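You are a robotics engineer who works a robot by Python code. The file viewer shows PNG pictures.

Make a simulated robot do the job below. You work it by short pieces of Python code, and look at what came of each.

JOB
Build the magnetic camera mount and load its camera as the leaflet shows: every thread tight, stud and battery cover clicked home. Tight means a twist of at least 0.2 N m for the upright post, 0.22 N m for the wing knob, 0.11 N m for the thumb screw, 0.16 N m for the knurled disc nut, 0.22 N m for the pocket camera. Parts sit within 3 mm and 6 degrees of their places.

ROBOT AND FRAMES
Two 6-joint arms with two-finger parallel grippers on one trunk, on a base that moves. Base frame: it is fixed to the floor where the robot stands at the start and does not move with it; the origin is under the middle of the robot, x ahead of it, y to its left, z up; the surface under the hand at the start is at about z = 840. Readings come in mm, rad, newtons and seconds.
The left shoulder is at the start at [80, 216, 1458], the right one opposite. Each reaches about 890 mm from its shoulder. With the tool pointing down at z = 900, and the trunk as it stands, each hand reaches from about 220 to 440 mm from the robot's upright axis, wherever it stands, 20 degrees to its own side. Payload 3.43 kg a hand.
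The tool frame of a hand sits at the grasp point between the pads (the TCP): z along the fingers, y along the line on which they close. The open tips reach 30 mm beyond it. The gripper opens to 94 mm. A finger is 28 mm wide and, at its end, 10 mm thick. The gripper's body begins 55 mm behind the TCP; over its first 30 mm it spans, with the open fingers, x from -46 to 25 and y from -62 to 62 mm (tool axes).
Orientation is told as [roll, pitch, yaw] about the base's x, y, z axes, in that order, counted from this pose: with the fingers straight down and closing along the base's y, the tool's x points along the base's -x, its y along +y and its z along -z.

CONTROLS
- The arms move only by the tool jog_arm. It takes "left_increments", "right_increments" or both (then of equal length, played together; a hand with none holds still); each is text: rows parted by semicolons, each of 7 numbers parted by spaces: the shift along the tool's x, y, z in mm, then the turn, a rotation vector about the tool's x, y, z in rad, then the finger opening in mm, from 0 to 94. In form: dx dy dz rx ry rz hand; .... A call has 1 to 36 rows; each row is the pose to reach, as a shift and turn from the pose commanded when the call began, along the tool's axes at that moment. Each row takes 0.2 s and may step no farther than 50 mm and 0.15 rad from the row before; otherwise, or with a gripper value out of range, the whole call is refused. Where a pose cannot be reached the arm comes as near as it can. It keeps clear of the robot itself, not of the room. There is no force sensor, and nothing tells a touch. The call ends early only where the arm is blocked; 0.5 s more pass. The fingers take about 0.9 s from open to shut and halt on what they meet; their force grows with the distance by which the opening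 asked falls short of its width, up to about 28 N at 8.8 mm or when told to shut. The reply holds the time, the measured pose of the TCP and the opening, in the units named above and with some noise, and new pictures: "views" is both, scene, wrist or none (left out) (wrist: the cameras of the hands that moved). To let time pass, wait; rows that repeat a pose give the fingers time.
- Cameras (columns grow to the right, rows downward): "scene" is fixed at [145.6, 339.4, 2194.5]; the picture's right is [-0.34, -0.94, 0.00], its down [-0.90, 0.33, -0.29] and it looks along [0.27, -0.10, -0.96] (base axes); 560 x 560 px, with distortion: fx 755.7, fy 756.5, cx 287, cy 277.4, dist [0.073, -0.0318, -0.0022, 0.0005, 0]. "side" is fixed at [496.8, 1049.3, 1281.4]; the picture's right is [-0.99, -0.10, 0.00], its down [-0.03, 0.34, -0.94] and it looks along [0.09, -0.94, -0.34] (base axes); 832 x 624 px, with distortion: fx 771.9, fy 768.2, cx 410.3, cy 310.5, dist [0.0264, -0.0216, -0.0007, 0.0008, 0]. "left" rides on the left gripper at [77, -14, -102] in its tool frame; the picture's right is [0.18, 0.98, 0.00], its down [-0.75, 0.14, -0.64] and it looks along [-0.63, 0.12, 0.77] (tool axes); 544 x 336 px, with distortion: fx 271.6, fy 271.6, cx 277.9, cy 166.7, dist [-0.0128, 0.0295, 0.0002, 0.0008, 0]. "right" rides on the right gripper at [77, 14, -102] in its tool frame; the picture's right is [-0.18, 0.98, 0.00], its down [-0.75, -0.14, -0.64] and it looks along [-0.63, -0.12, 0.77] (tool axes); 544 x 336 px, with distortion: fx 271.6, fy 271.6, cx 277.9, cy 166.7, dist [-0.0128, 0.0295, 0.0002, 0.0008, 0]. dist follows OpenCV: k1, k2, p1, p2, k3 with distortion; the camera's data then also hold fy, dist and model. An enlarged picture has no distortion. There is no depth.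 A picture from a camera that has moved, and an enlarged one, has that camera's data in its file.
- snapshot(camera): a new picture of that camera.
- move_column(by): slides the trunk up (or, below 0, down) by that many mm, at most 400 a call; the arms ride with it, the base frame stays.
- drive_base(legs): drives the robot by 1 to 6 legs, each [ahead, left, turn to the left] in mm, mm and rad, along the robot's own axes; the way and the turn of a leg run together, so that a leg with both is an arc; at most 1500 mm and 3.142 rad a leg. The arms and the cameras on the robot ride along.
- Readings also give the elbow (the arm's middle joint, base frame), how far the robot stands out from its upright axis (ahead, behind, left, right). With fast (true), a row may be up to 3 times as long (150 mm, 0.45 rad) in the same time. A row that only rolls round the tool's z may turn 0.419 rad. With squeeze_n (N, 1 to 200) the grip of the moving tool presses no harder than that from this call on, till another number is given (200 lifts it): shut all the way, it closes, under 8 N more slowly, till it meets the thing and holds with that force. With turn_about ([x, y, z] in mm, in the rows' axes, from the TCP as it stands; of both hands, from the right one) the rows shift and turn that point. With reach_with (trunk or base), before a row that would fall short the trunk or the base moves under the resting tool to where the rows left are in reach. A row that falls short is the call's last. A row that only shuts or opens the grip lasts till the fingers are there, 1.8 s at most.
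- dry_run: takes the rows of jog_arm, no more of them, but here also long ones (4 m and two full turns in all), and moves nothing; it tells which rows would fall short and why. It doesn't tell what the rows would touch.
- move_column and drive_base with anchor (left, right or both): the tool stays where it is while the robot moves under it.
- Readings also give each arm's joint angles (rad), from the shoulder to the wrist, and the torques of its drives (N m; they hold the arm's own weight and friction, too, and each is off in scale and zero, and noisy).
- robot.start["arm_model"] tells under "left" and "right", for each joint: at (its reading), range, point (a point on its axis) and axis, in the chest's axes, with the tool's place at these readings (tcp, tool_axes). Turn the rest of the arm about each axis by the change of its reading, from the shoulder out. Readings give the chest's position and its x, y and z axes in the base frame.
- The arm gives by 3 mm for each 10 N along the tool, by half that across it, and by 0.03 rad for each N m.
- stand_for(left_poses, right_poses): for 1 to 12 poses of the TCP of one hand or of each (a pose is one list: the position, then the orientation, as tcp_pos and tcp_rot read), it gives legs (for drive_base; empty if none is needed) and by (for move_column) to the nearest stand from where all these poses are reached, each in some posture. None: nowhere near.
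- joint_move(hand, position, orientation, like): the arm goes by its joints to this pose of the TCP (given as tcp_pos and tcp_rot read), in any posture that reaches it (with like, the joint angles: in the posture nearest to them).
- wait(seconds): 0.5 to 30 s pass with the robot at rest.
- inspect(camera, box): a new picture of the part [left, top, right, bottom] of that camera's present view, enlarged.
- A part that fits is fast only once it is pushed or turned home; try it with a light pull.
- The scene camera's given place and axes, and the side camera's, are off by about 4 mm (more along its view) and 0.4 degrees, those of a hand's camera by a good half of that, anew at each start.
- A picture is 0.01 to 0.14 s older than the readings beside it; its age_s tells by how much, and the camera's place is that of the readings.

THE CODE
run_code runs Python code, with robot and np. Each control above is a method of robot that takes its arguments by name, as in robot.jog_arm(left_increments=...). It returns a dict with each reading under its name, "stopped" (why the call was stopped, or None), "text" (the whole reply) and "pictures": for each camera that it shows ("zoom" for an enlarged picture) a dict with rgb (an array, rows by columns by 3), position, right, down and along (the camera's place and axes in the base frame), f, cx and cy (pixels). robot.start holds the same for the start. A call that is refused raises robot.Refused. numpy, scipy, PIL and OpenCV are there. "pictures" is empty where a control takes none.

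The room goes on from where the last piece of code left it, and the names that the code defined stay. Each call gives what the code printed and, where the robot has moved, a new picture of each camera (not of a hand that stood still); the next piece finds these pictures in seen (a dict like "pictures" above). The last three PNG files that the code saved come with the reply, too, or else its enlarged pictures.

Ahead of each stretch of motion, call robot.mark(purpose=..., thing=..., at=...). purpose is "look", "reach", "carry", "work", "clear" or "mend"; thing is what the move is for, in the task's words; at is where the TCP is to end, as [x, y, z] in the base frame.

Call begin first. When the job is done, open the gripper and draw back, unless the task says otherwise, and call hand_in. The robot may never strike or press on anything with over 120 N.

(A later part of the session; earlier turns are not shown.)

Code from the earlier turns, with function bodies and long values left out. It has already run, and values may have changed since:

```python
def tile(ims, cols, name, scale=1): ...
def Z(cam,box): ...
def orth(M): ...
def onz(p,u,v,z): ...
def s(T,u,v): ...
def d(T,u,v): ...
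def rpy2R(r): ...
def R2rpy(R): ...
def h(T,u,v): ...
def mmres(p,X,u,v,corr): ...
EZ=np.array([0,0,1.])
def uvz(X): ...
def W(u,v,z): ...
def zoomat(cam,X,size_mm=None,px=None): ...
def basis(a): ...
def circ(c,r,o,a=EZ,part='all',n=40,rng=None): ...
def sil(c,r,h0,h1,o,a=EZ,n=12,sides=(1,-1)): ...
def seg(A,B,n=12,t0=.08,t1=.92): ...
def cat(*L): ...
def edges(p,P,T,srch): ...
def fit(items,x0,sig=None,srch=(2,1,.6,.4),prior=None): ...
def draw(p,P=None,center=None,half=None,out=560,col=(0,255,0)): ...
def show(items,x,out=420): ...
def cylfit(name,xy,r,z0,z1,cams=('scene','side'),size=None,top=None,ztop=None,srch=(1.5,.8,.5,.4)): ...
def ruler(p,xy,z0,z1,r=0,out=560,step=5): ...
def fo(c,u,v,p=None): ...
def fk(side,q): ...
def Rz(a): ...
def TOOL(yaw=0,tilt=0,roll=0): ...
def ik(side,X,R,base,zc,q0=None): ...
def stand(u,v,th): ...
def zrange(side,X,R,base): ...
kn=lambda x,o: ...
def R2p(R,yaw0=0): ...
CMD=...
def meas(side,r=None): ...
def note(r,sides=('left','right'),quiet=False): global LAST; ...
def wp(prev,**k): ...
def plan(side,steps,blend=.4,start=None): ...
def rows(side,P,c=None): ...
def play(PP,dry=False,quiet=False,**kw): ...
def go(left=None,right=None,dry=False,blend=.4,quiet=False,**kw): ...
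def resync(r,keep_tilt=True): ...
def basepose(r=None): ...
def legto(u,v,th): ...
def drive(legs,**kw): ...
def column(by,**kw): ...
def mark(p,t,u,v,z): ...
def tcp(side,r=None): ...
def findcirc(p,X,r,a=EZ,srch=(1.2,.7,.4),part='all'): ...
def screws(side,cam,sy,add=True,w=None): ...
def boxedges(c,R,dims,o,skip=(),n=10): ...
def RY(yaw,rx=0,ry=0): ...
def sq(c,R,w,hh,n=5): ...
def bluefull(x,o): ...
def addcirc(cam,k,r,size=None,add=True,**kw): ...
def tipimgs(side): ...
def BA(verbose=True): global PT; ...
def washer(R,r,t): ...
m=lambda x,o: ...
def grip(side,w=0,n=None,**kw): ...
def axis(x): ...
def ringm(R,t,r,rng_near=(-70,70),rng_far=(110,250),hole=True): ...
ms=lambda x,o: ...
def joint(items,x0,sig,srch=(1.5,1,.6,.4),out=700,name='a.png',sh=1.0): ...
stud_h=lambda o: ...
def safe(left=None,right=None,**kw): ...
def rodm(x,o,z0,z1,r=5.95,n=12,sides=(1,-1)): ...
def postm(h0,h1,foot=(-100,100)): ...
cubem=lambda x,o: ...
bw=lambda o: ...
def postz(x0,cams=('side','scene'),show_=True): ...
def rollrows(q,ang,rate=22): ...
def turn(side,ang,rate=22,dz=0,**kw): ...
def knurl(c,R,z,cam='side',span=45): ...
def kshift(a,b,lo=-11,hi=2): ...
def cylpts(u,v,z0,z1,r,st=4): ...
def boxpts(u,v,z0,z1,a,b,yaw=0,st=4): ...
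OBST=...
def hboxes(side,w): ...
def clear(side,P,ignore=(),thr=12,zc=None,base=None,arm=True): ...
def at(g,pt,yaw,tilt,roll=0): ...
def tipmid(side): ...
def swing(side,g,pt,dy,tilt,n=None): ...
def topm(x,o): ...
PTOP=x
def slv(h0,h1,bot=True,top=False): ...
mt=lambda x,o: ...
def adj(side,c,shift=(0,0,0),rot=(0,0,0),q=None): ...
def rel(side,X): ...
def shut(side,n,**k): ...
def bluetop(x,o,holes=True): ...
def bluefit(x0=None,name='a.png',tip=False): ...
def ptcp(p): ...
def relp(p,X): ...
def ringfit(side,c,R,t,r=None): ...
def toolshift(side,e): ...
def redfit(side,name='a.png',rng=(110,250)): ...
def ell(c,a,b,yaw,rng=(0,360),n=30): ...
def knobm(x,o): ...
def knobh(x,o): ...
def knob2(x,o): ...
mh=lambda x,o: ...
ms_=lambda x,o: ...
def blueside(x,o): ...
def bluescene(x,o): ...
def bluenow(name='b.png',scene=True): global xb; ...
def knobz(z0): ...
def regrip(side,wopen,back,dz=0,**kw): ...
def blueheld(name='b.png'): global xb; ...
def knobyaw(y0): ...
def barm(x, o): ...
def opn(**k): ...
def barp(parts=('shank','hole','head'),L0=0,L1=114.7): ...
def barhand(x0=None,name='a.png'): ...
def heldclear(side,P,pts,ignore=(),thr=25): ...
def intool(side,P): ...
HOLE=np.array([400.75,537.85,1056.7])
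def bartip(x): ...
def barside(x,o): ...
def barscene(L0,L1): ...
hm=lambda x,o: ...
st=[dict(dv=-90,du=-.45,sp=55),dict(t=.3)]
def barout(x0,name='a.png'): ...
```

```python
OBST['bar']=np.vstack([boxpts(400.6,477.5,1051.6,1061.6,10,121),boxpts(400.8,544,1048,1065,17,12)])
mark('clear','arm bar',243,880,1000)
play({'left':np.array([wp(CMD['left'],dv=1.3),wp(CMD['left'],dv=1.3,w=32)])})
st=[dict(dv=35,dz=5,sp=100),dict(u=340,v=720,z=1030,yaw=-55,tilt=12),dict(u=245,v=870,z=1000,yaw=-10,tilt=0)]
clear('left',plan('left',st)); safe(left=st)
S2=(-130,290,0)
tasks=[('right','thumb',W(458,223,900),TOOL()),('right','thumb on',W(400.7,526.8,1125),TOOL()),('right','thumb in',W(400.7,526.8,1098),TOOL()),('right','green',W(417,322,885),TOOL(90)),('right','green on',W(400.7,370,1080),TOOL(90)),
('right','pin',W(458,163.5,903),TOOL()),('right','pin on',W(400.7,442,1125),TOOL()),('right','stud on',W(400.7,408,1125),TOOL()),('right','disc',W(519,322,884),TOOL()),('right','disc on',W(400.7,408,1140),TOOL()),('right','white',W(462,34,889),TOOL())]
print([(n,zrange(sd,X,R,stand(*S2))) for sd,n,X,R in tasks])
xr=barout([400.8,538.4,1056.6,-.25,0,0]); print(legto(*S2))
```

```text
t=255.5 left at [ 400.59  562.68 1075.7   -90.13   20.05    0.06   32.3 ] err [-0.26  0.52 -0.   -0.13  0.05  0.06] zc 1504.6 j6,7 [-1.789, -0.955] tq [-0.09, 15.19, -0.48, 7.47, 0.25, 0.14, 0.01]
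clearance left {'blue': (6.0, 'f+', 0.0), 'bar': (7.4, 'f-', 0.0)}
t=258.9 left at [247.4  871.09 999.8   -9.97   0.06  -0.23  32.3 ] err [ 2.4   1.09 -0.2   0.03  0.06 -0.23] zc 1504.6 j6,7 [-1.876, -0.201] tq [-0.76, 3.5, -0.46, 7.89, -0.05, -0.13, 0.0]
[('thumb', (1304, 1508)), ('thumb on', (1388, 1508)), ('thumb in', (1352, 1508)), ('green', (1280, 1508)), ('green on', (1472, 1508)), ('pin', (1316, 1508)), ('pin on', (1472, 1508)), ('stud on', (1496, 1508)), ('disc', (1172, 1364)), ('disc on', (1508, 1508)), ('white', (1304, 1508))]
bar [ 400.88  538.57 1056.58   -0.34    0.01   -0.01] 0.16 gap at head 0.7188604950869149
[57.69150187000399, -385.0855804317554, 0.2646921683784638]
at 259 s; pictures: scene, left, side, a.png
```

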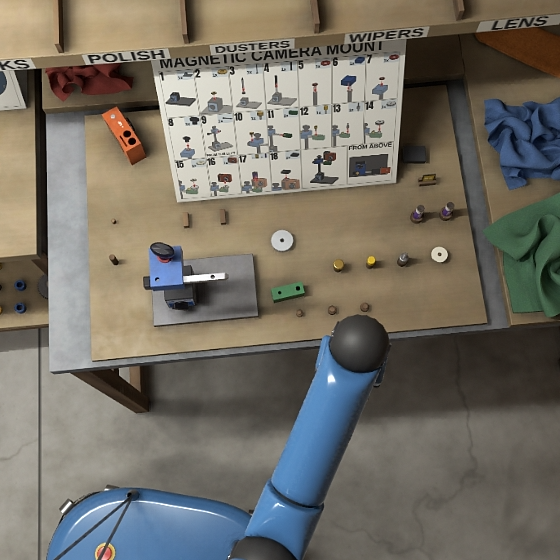

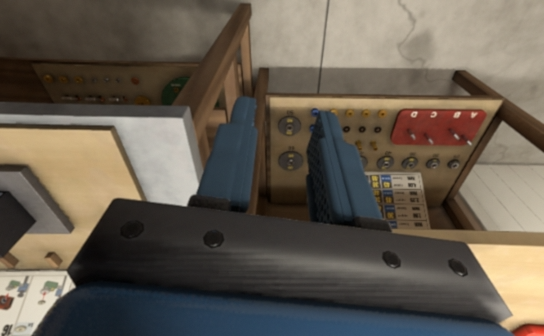

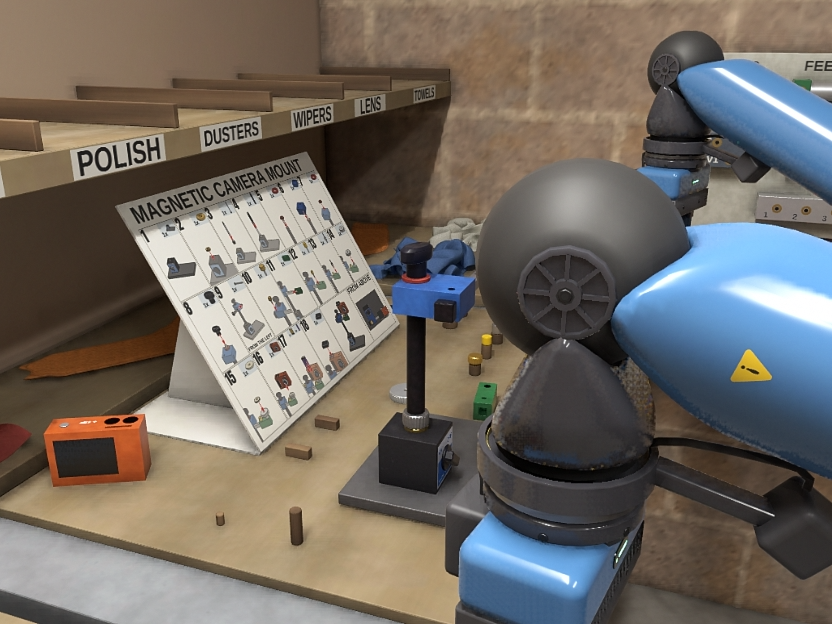

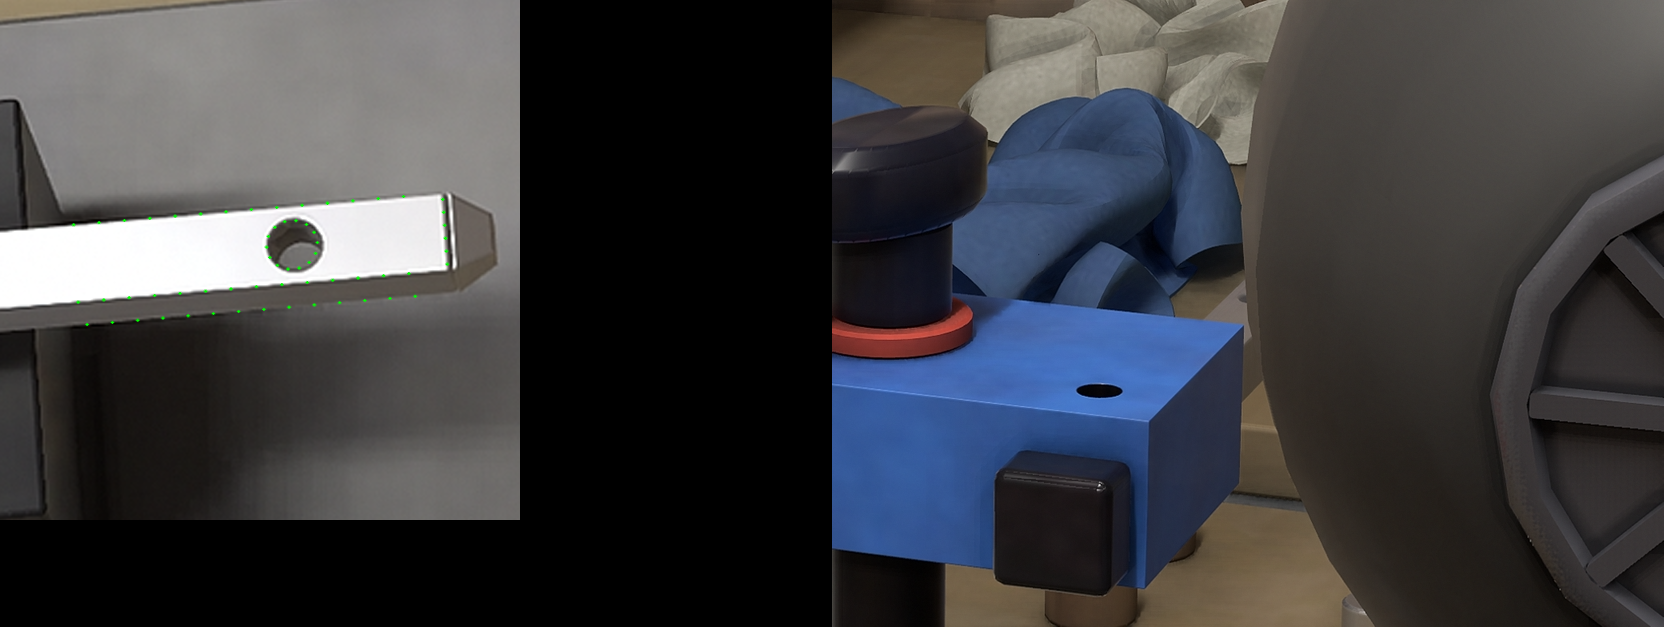

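```python
CMD['left'][:2]+=[1.5,.8]
mark('reach','thumb screw',458,223,900)
r=drive([legto(*S2)])
for sd in CMD:
    m=meas(sd); p=zoomat(sd,tcp(sd)[0]); c=uvz(ptcp(p)[0]); print(sd,CMD[sd][:4],m[:4],c,R2p(ptcp(p)[1]))
    CMD[sd][:2]=(m[:2]+c[:2])/2
print([(n,zrange(sd,X,R,basepose())) for sd,n,X,R in tasks])
def thumbm(x,o):
    c=W(*x[:3]); return cat(circ(c,x[3],o,n=24),circ(c-EZ*x[5],x[4],o,rng=(-60,60),n=12),sil(c,x[4],-x[5]+1.5,-2,o,n=5))
it=[(zoomat(c,W(458,223,875)),thumbm) for c in('scene','side')]
x=fit(it,[458.2,222.8,878.5,8.3,9.8,10],[2,2,2,1,1,1],srch=(1,.6,.4)); print('thumb',x,fit.rms); TH=x; ims=show(it,x,400)
hm=lambda x,o: circ(W(*x[:3]),x[3],o,n=24)
it=[(zoomat(c,W(400.7,526.8,1072)),hm) for c in('scene','side')]
x=fit(it,[400.7,526.8,1071.7,3.3],srch=(1,.6,.4)); print('thumb hole',x,fit.rms); THH=x; ims+=show(it,x,400)
it=[(zoomat(c,W(400.7,442,1062)),hm) for c in('scene','side')]
x=fit(it,[400.4,442.3,1061.6,3.3],srch=(1,.6,.4)); print('bar hole',x,fit.rms); BH=x; ims+=show(it,x,400)
tile(ims,3,'a.png')
```

```text
t=261.6 left at [190.13 590.19 999.4    4.92  -0.11  -0.29  32.3 ] err [-0.9  -0.95 -0.6  -0.28 -0.11 -0.29] zc 1504.3 j6,7 [-1.876, -0.201] tq [0.41, 3.78, -0.84, 7.56, 0.1, -0.02, -0.05]
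t=261.6 right at [ 342.65  -11.8  1045.3    -4.82   -0.23   -0.17   36.2 ] err [-0.14 -0.86  0.3  -0.02 -0.23 -0.17] zc 1504.3 j6,7 [-1.997, -0.169] tq [0.89, 11.59, -1.17, 7.01, -0.04, 0.26, 0.08]
base [-127.89  304.85] 0.04266017867609431
left [ 191.03  591.14 1000.      5.21] [190.13 590.19 999.4    4.92] [191.28 588.19 998.84] [ 5.02 -0.14 -0.3 ]
right [ 342.79  -10.93 1045.     -4.79] [ 342.65  -11.8  1045.3    -4.82] [ 340.74  -13.32 1046.35] [-4.72 -0.27 -0.07]
[('thumb', (1304, 1508)), ('thumb on', (1412, 1508)), ('thumb in', (1376, 1508)), ('green', (1292, 1508)), ('green on', (1484, 1508)), ('pin', (1316, 1508)), ('pin on', (1484, 1508)), ('stud on', (1508, 1508)), ('disc', (1196, 1376)), ('disc on', None), ('white', (1304, 1508))]
thumb [458.46 222.78 879.14   8.74   9.24  11.31] 0.22845099700646132
thumb hole [ 400.79  526.78 1071.61    3.35] 0.0846705606484475
bar hole [ 400.01  441.94 1061.78    3.38] 0.14495535326973663
at 262 s; pictures: scene, right, left, side, a.png
```

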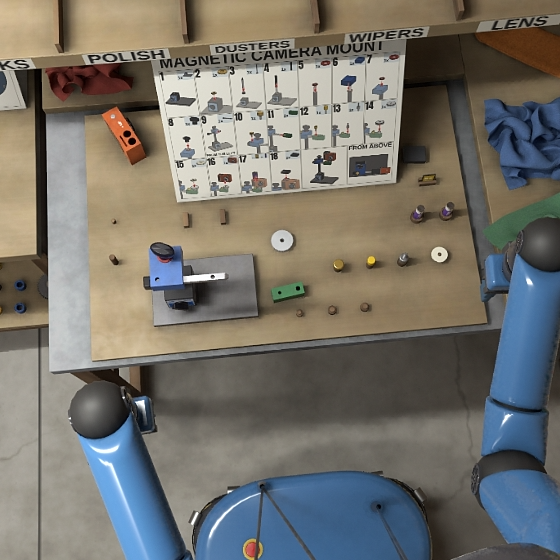

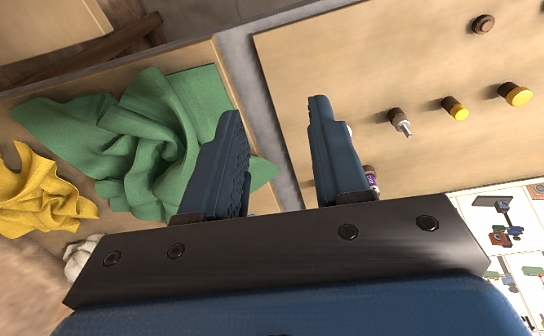

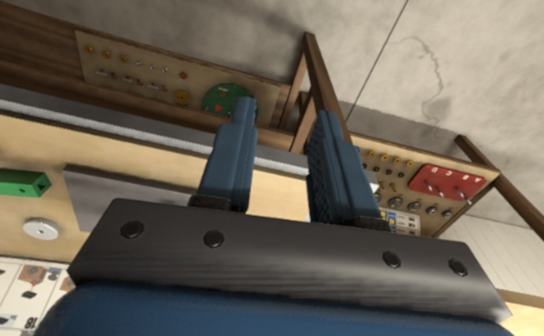

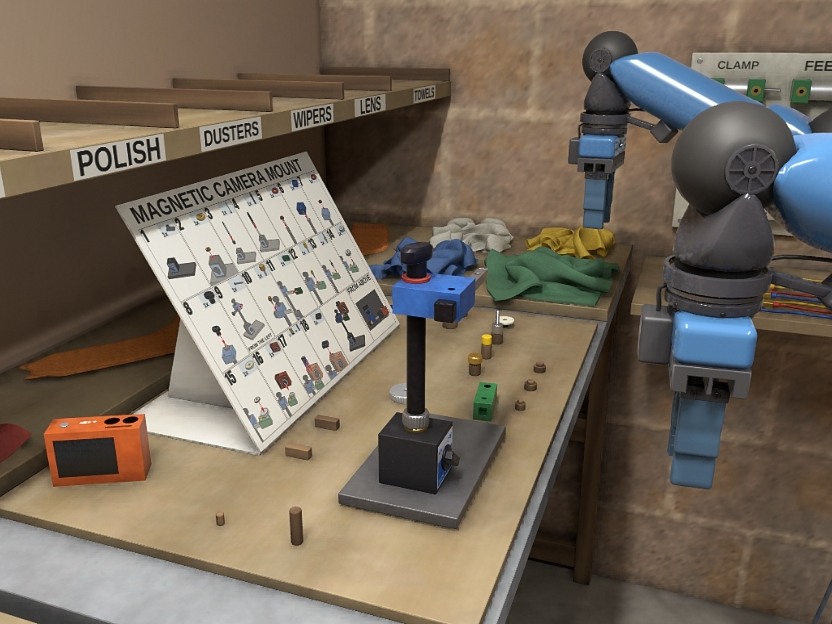

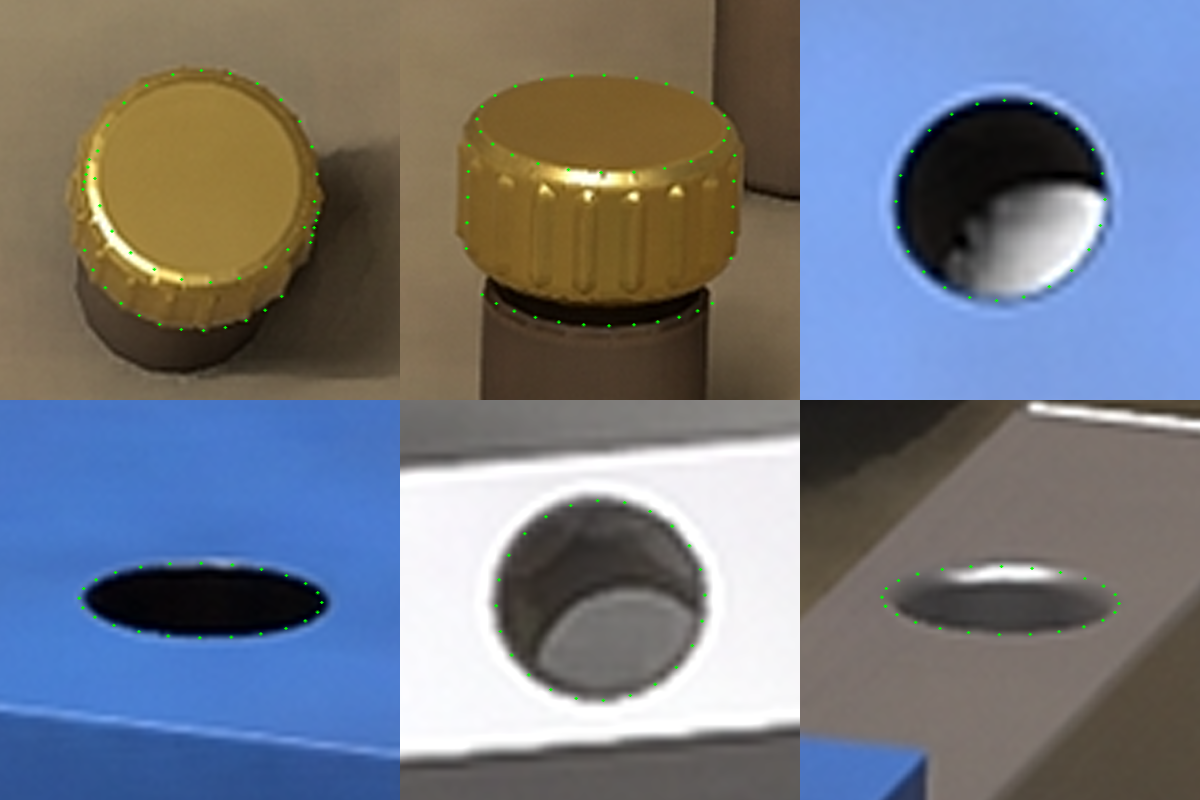

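```python
print(PT, THH, BH, TH, HOLE, PTOP)
from PIL import Image
s=robot.snapshot(camera='scene')['pictures']['scene']; d=robot.snapshot(camera='side')['pictures']['side']
Image.fromarray(s['rgb']).resize((1120,1120),Image.LANCZOS).save('sc.png'); Image.fromarray(d['rgb']).resize((1248,936),Image.LANCZOS).save('sd.png')
```

```text
{'post_top': array([ 728.14,  464.71, 1015.04]), 'sleeve_top': array([650.7 , 484.74, 955.1 ]), 'stud0_top': array([553.18, 386.27, 933.24]), 'cube_bl': array([587.56, 402.78, 920.  ]), 'cube_br': array([575.53, 354.95, 920.02]), 'cube_fr': array([518.4 , 369.99, 920.13]), 'cube_fl': array([530.84, 417.36, 920.16]), 'plate_bl': array([623.96, 424.21, 864.81]), 'g_bl': array([498.85, 233.2 , 874.6 ]), 'g_br': array([492.41, 175.85, 874.67]), 'g_fr': array([471.03, 178.27, 874.73]), 'g_fl': array([477.44, 235.65, 874.69]), 'g_h1': array([486.7 , 220.55, 874.74]), 'g_h2': array([482.96, 186.82, 874.66]), 'brass': array([442.38, 198.3 , 863.43]), 'red1': array([427.3 , 140.54, 863.66]), 'red2': array([412.38,  82.63, 863.63]), 'thumb': array([499.72, 100.65, 878.53]), 'pin': array([484.62,  43.19, 884.41]), 'stud': array([469.28, -14.27, 902.79]), 'white': array([457.  , -83.12, 864.27]), 'b_1': array([415.27,  16.32, 877.57]), 'b_2': array([417.85, -32.66, 878.07]), 'b_h1': array([406.37, -22.22, 878.27]), 'c_1': array([916.36, 419.17, 911.44]), 'c_2': array([923.37, 388.35, 911.45]), 'c_3': array([835.9 , 368.31, 911.42]), 'c_4': array([828.79, 399.15, 911.43]), 'c_b4': array([828.98, 399.14, 851.86]), 'c_b3': array([836.08, 368.42, 851.72]), 'c_btn': array([905.28, 400.6 , 912.57]), 'c_h1': array([862.6 , 386.5 , 911.49]), 'c_h2': array([845.01, 382.66, 911.47]), 'bar_h': array([664.27, 258.45, 873.64]), 'bat1': array([541.86, -74.8 , 901.66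]), 'bat2': array([ 527.9 , -127.92,  901.68]), 'disc': array([583.83, 180.6 , 861.71]), 'plate_fr': array([461.97, 271.54, 864.78]), 'plate_br': array([576.77, 241.35, 864.85]), 'card_r': array([ 598.96, -131.5 ,  884.93]), 'card_l': array([ 604.87, -109.23,  884.07]), 'leaf_r': array([619.11, -64.2 , 858.38])} [ 400.79  526.78 1071.61    3.35] [ 400.01  441.94 1061.78    3.38] [458.46 222.78 879.14   8.74   9.24  11.31] [ 400.75  537.85 1056.7 ] [ 438.47  512.72 1087.85]
at 262 s; pictures: sc.png, sd.png
```

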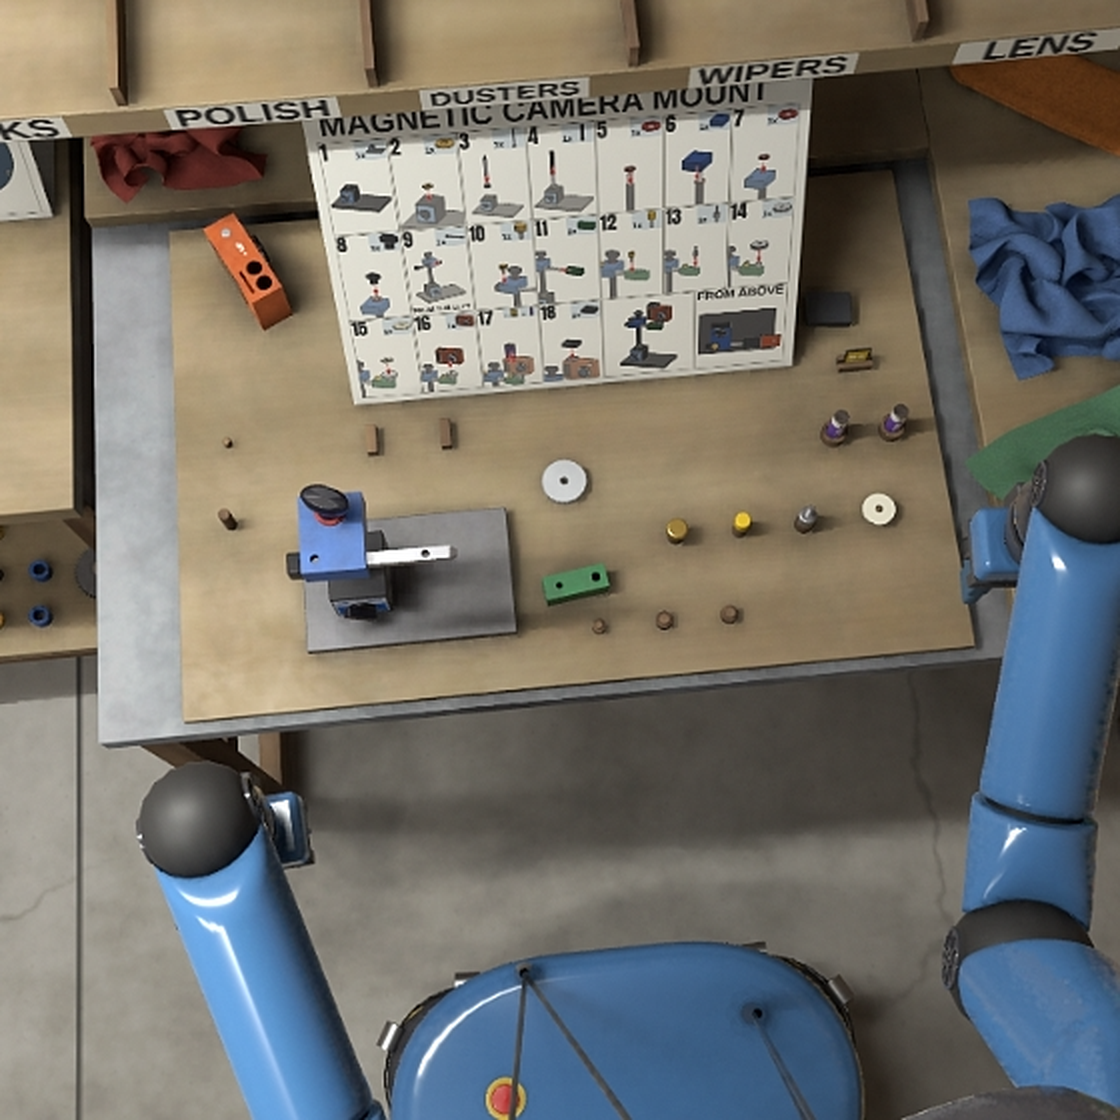

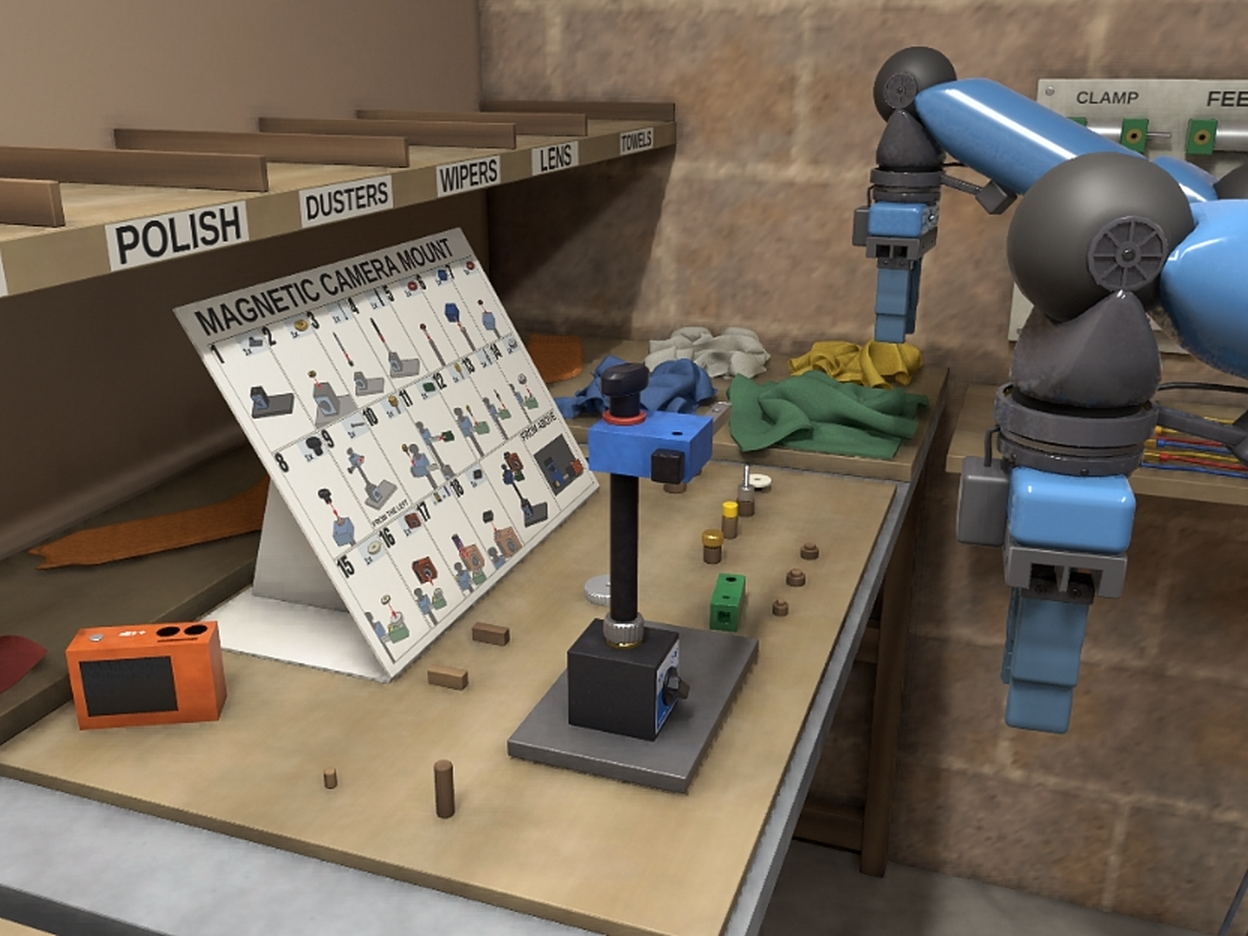

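```python
a=Z('scene',[170,100,290,220]); b=Z('scene',[285,90,405,210])
tile([a['rgb'],b['rgb']],2,'a.png',1.6)
a=Z('side',[230,270,370,375]); b=Z('side',[220,340,360,445]); c=Z('side',[290,260,430,365])
tile([a['rgb'],b['rgb'],c['rgb']],2,'b.png')
tile([zoomat('side',W(458,222,870))['rgb'],zoomat('scene',W(458,222,870))['rgb']],2,'c.png')
```

```text
at 262 s; pictures: a.png, b.png, c.png
```

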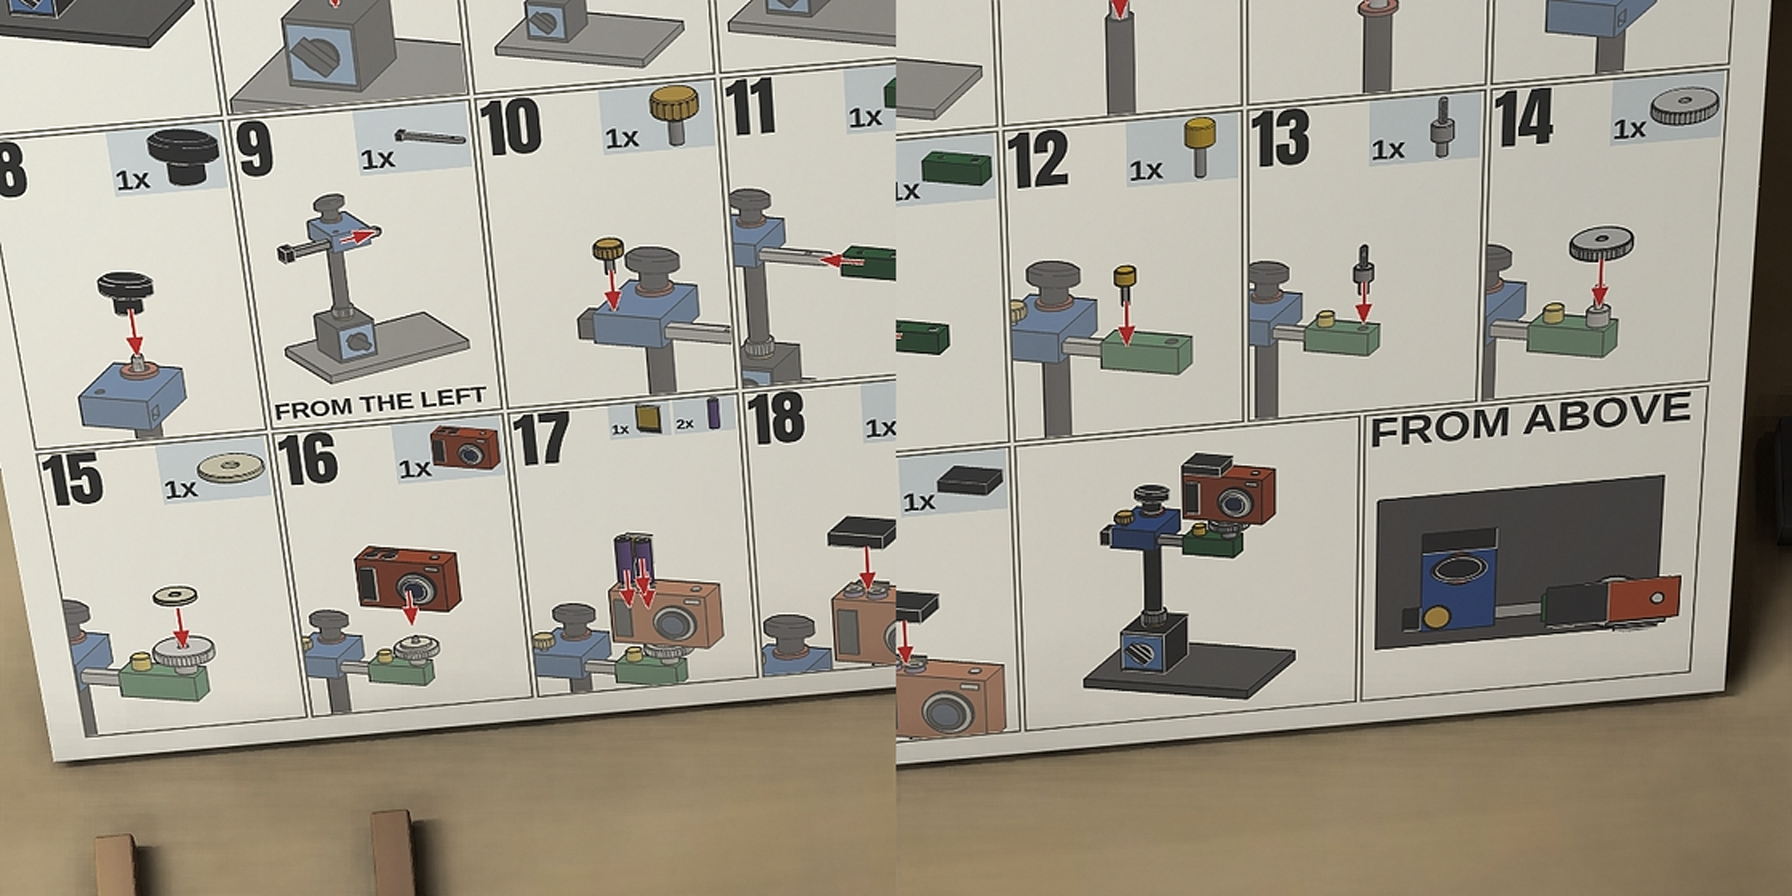

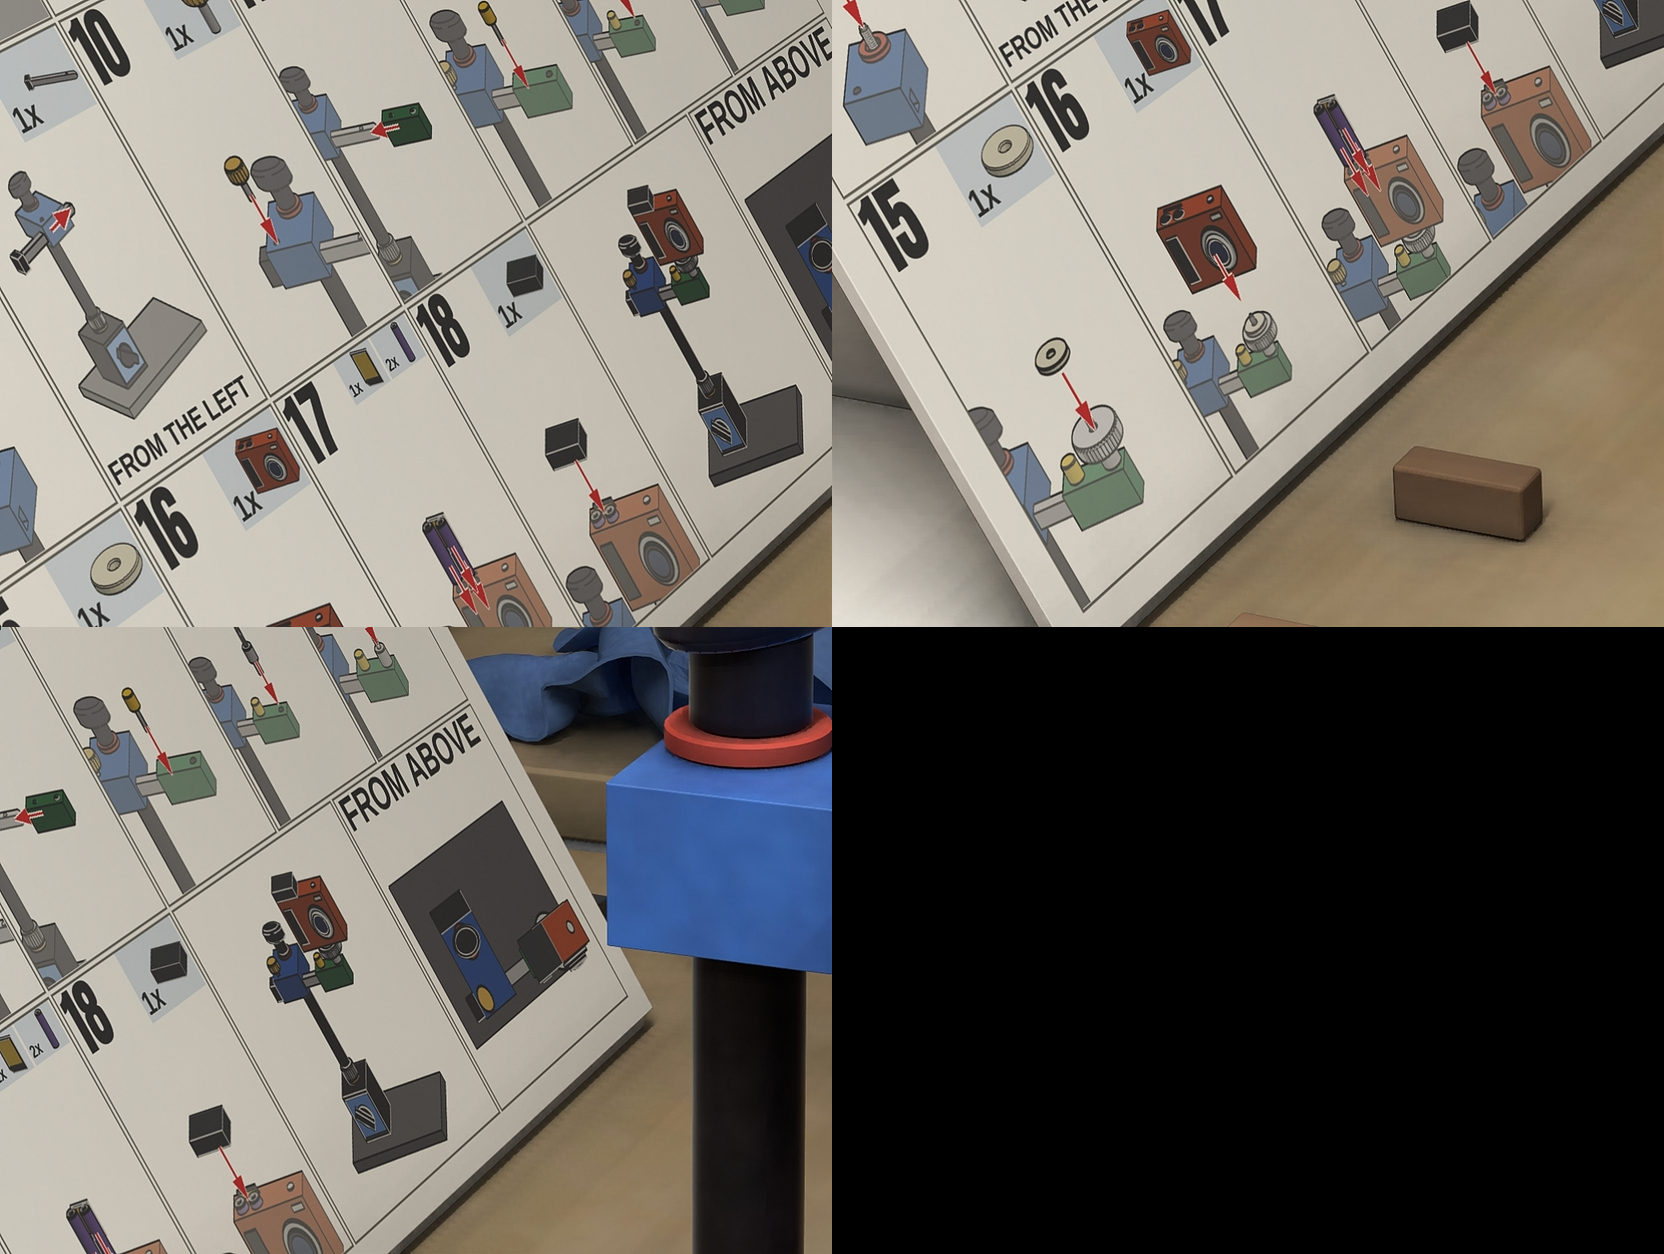

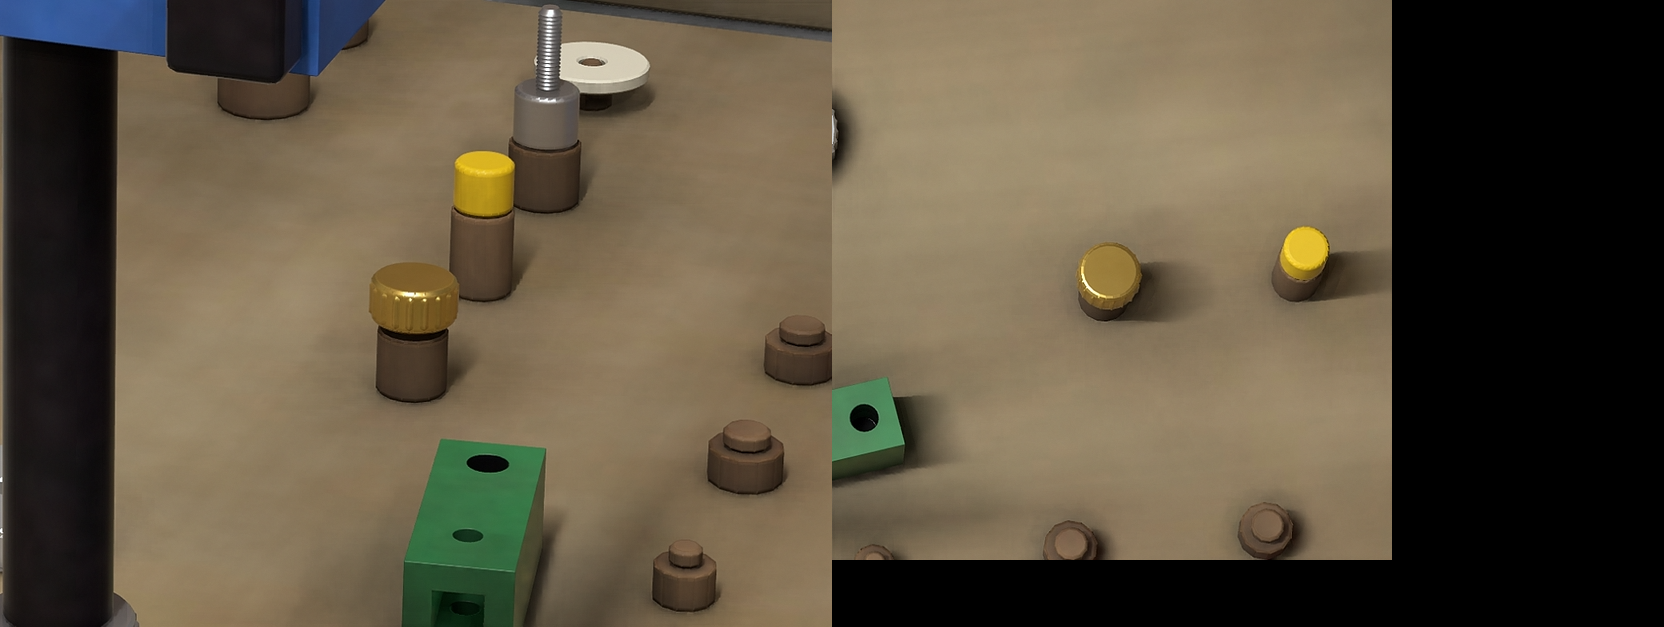

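```python
def thm(x,o):
    a=axis(x[3:5]); c=W(*x[:3]); return cat(circ(c,x[5],o,a,n=24),sil(c,x[6],-8.5,-2.5,o,a,n=5),circ(c-a*x[7],x[6]-.6,o,a,rng=(-60,60),n=12))
it=[(zoomat(c,W(458.4,222.8,875)),thm) for c in('side','scene')]
x=fit(it,[458.46,222.78,879.1,0,0,8.74,9.6,10.5],[2,2,1,2,2,.5,.5,1]); print(x,fit.rms); tile(show(it,x,500),2,'b.png')
st=[dict(u=430,v=150,z=1000,yaw=70,sp=250,rs=42),dict(u=458.4,v=222.8,z=935,yaw=105,w=34,rs=42),dict(t=.3)]
clear('right',plan('right',st),thr=30)
mark('reach','thumb screw',458.4,222.8,901)
safe(right=st)
it=[(zoomat(c,W(458.4,222.8,875)),thm) for c in('side','right')]
x2=joint(it,x,[.3,.3,.3,1,1,.2,.2,.5]); print(relp(it[1][0],x2))
```

```text
[458.4  223.31 879.37   1.35   0.62   9.     9.87   9.79] 0.13657799355339734
clearance right {'thumb': (26.8, 'f+', 15.0)}
t=265.1 right at [456.76 221.66 933.3  105.19   0.11   0.29  34.5 ] err [-1.64 -1.14 -1.7   0.19  0.11  0.29] zc 1504.4 j6,7 [-1.473, -1.576] tq [1.3, 17.21, -1.2, 7.02, 0.05, 0.19, 0.11]
fit [458.39 223.3  879.45   0.45  -0.2    8.83   9.91   9.76] shift [array([-0.78,  0.  ,  0.43])] rms 0.09 (91, 92)
[-1.37 -1.64 55.87]
at 265 s; pictures: scene, right, side, b.png, a.png
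```

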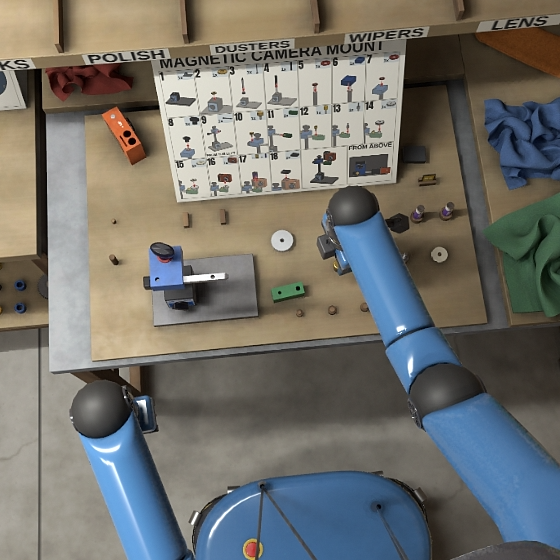

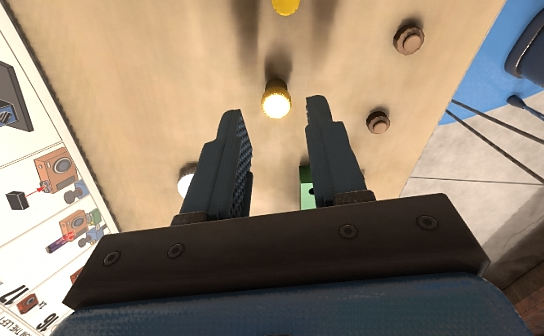

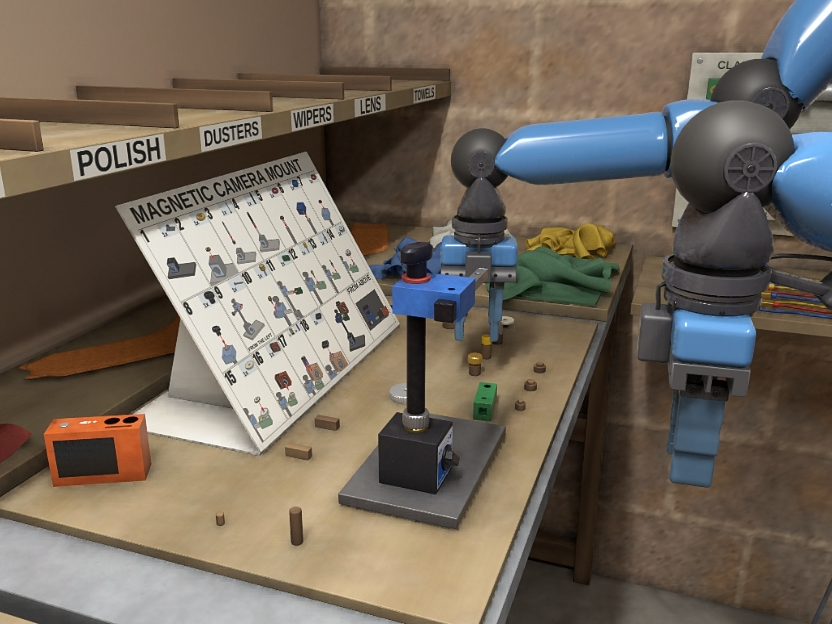

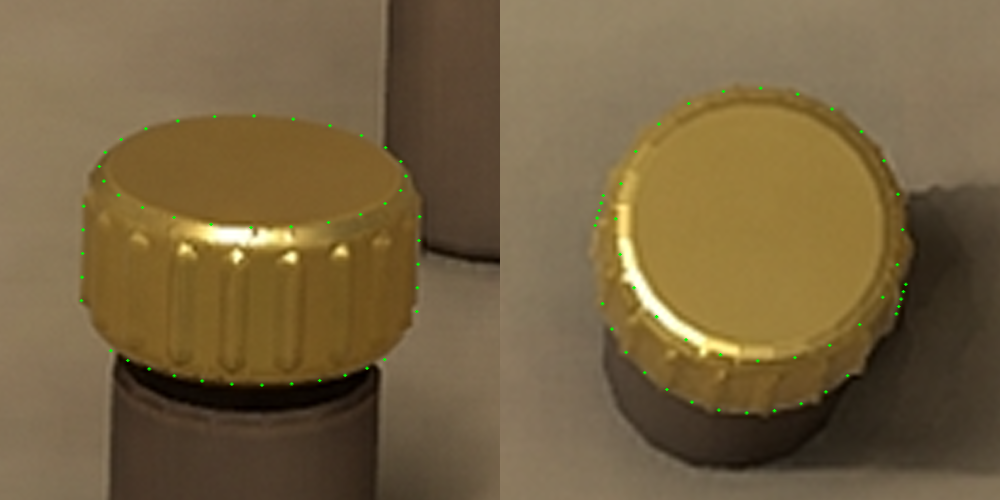

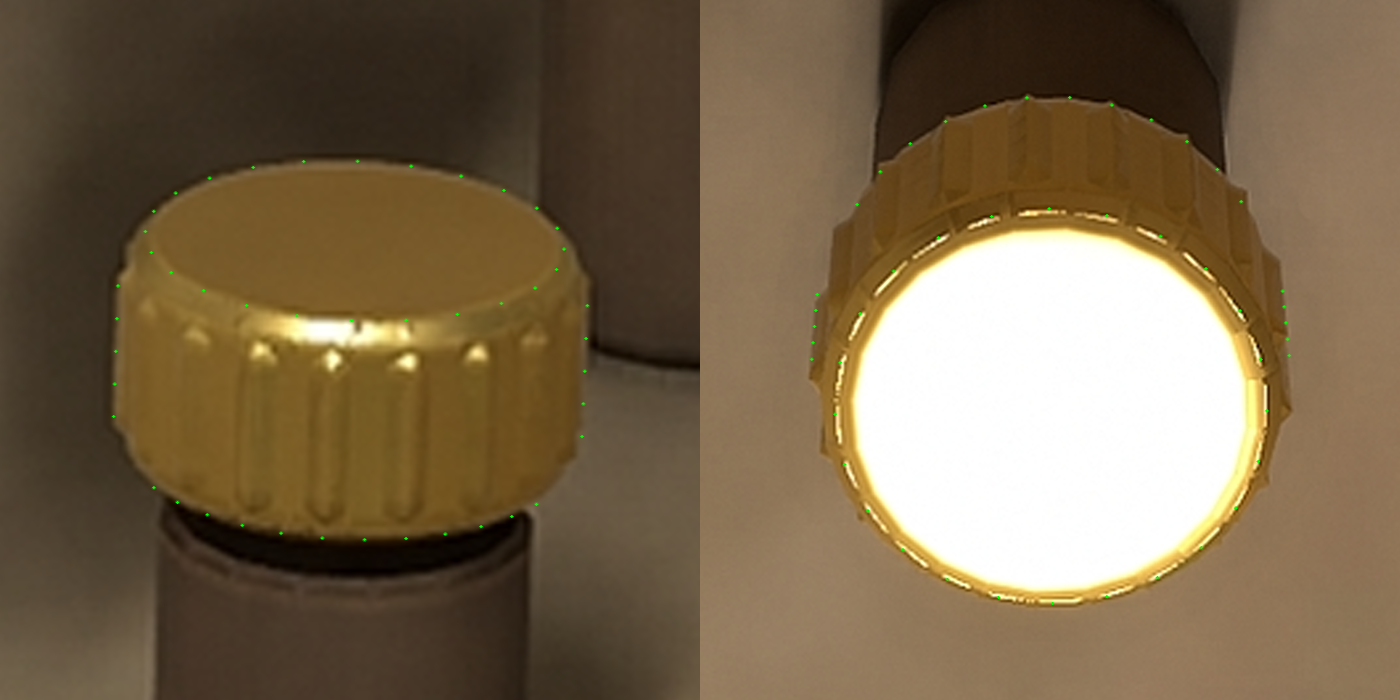

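```python
def joint(items,x0,sig,srch=(1.5,1,.6,.4),out=600,name='a.png',sh=1.0):
    n=len(x0); hc=sorted({p['cam'] for p,m in items if p['cam'] in('left','right')}); it=[]
    for p,m in items:
        if p['cam'] in hc:
            j=n+3*hc.index(p['cam'])
            def mm(x,o,m=m,j=j):
                P,T=m(x[:n],o-x[j:j+3]); return P+x[j:j+3],T
        else: mm=lambda x,o,m=m: m(x[:n],o)
        it.append((p,mm))
    x=fit(it,[*x0]+[0]*3*len(hc),[*sig]+[sh]*3*len(hc),srch)
    ims=show(it,x,out); tile(ims,min(len(ims),3),name)
    joint.sh={c:uvz(x[n+3*i:n+3*i+3]) for i,c in enumerate(hc)}; joint.pic={p['cam']:p for p,m in items}
    print('fit',x[:n],'shift',joint.sh,'rms %.2f'%fit.rms,fit.n); return x[:n]
def tl(side,X): return relp(joint.pic[side],np.array(X[:3])+joint.sh[side])
x2=joint(it,x,[.3,.3,.3,1,1,.2,.2,.5]); e=tl('right',x2); print(e)
sft=toolshift('right',e-[0,0,20.3])
safe(right=[dict(du=sft['du'],dv=sft['dv'],dz=-12,sp=90),dict(dz=sft['dz']+12,w=28,sp=70)])
shut('right',22)
del OBST['thumb']
mark('carry','thumb screw',400.8,526.8,1112)
st=[dict(dz=25,sp=70),dict(u=425,v=300,z=1075,yaw=145,rs=42),dict(u=398,v=400,z=1128,yaw=175,rs=42),dict(u=400.8,v=526.8,z=1128,yaw=200,rs=42,sp=160),dict(t=.3)]
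P=plan('right',st); P[:,6]=20; clear('right',P,thr=25); heldclear('right',P,np.array([[0,0,46.],[0,0,30]]))
go(right=st,dry=True)
```

```text
fit [458.39 223.3  879.45   0.45  -0.2    8.83   9.91   9.76] shift {'right': array([-0.78,  0.  ,  0.43])} rms 0.09 (91, 92)
[-1.58 -0.88 55.44]
t=266.8 right at [458.16 222.64 898.7  105.19   0.23   0.34  28.5 ] err [-0.68 -1.91 -1.16  0.19  0.23  0.34] zc 1504.4 j6,7 [-1.323, -1.574] tq [1.21, 18.37, -1.27, 6.37, 0.06, 0.22, 0.02]
t=268.8 right at [458.16 222.64 898.9  105.08   0.17   0.29  17.5 ] err [-0.68 -1.91 -0.96  0.08  0.17  0.29] zc 1504.4 j6,7 [-1.323, -1.571] tq [-0.4, 18.18, -1.28, 6.3, 0.48, 0.57, 0.08]
clearance right {'post': (15.7, 'f+', 15.5), 'table': (21.4, 'f+', 0.0), 'red': (23.5, 'f+', 17.0), 'knob': (3.0, 'f+', 14.5)}
held {'table': (6.3, np.float64(0.0)), 'blue': (10.8, np.float64(15.3)), 'knob': (21.4, np.float64(13.7)), 'bar': (19.2, np.float64(10.7))}
18 rows: every row is in reach
at 269 s; pictures: scene, right, side, a.png
```

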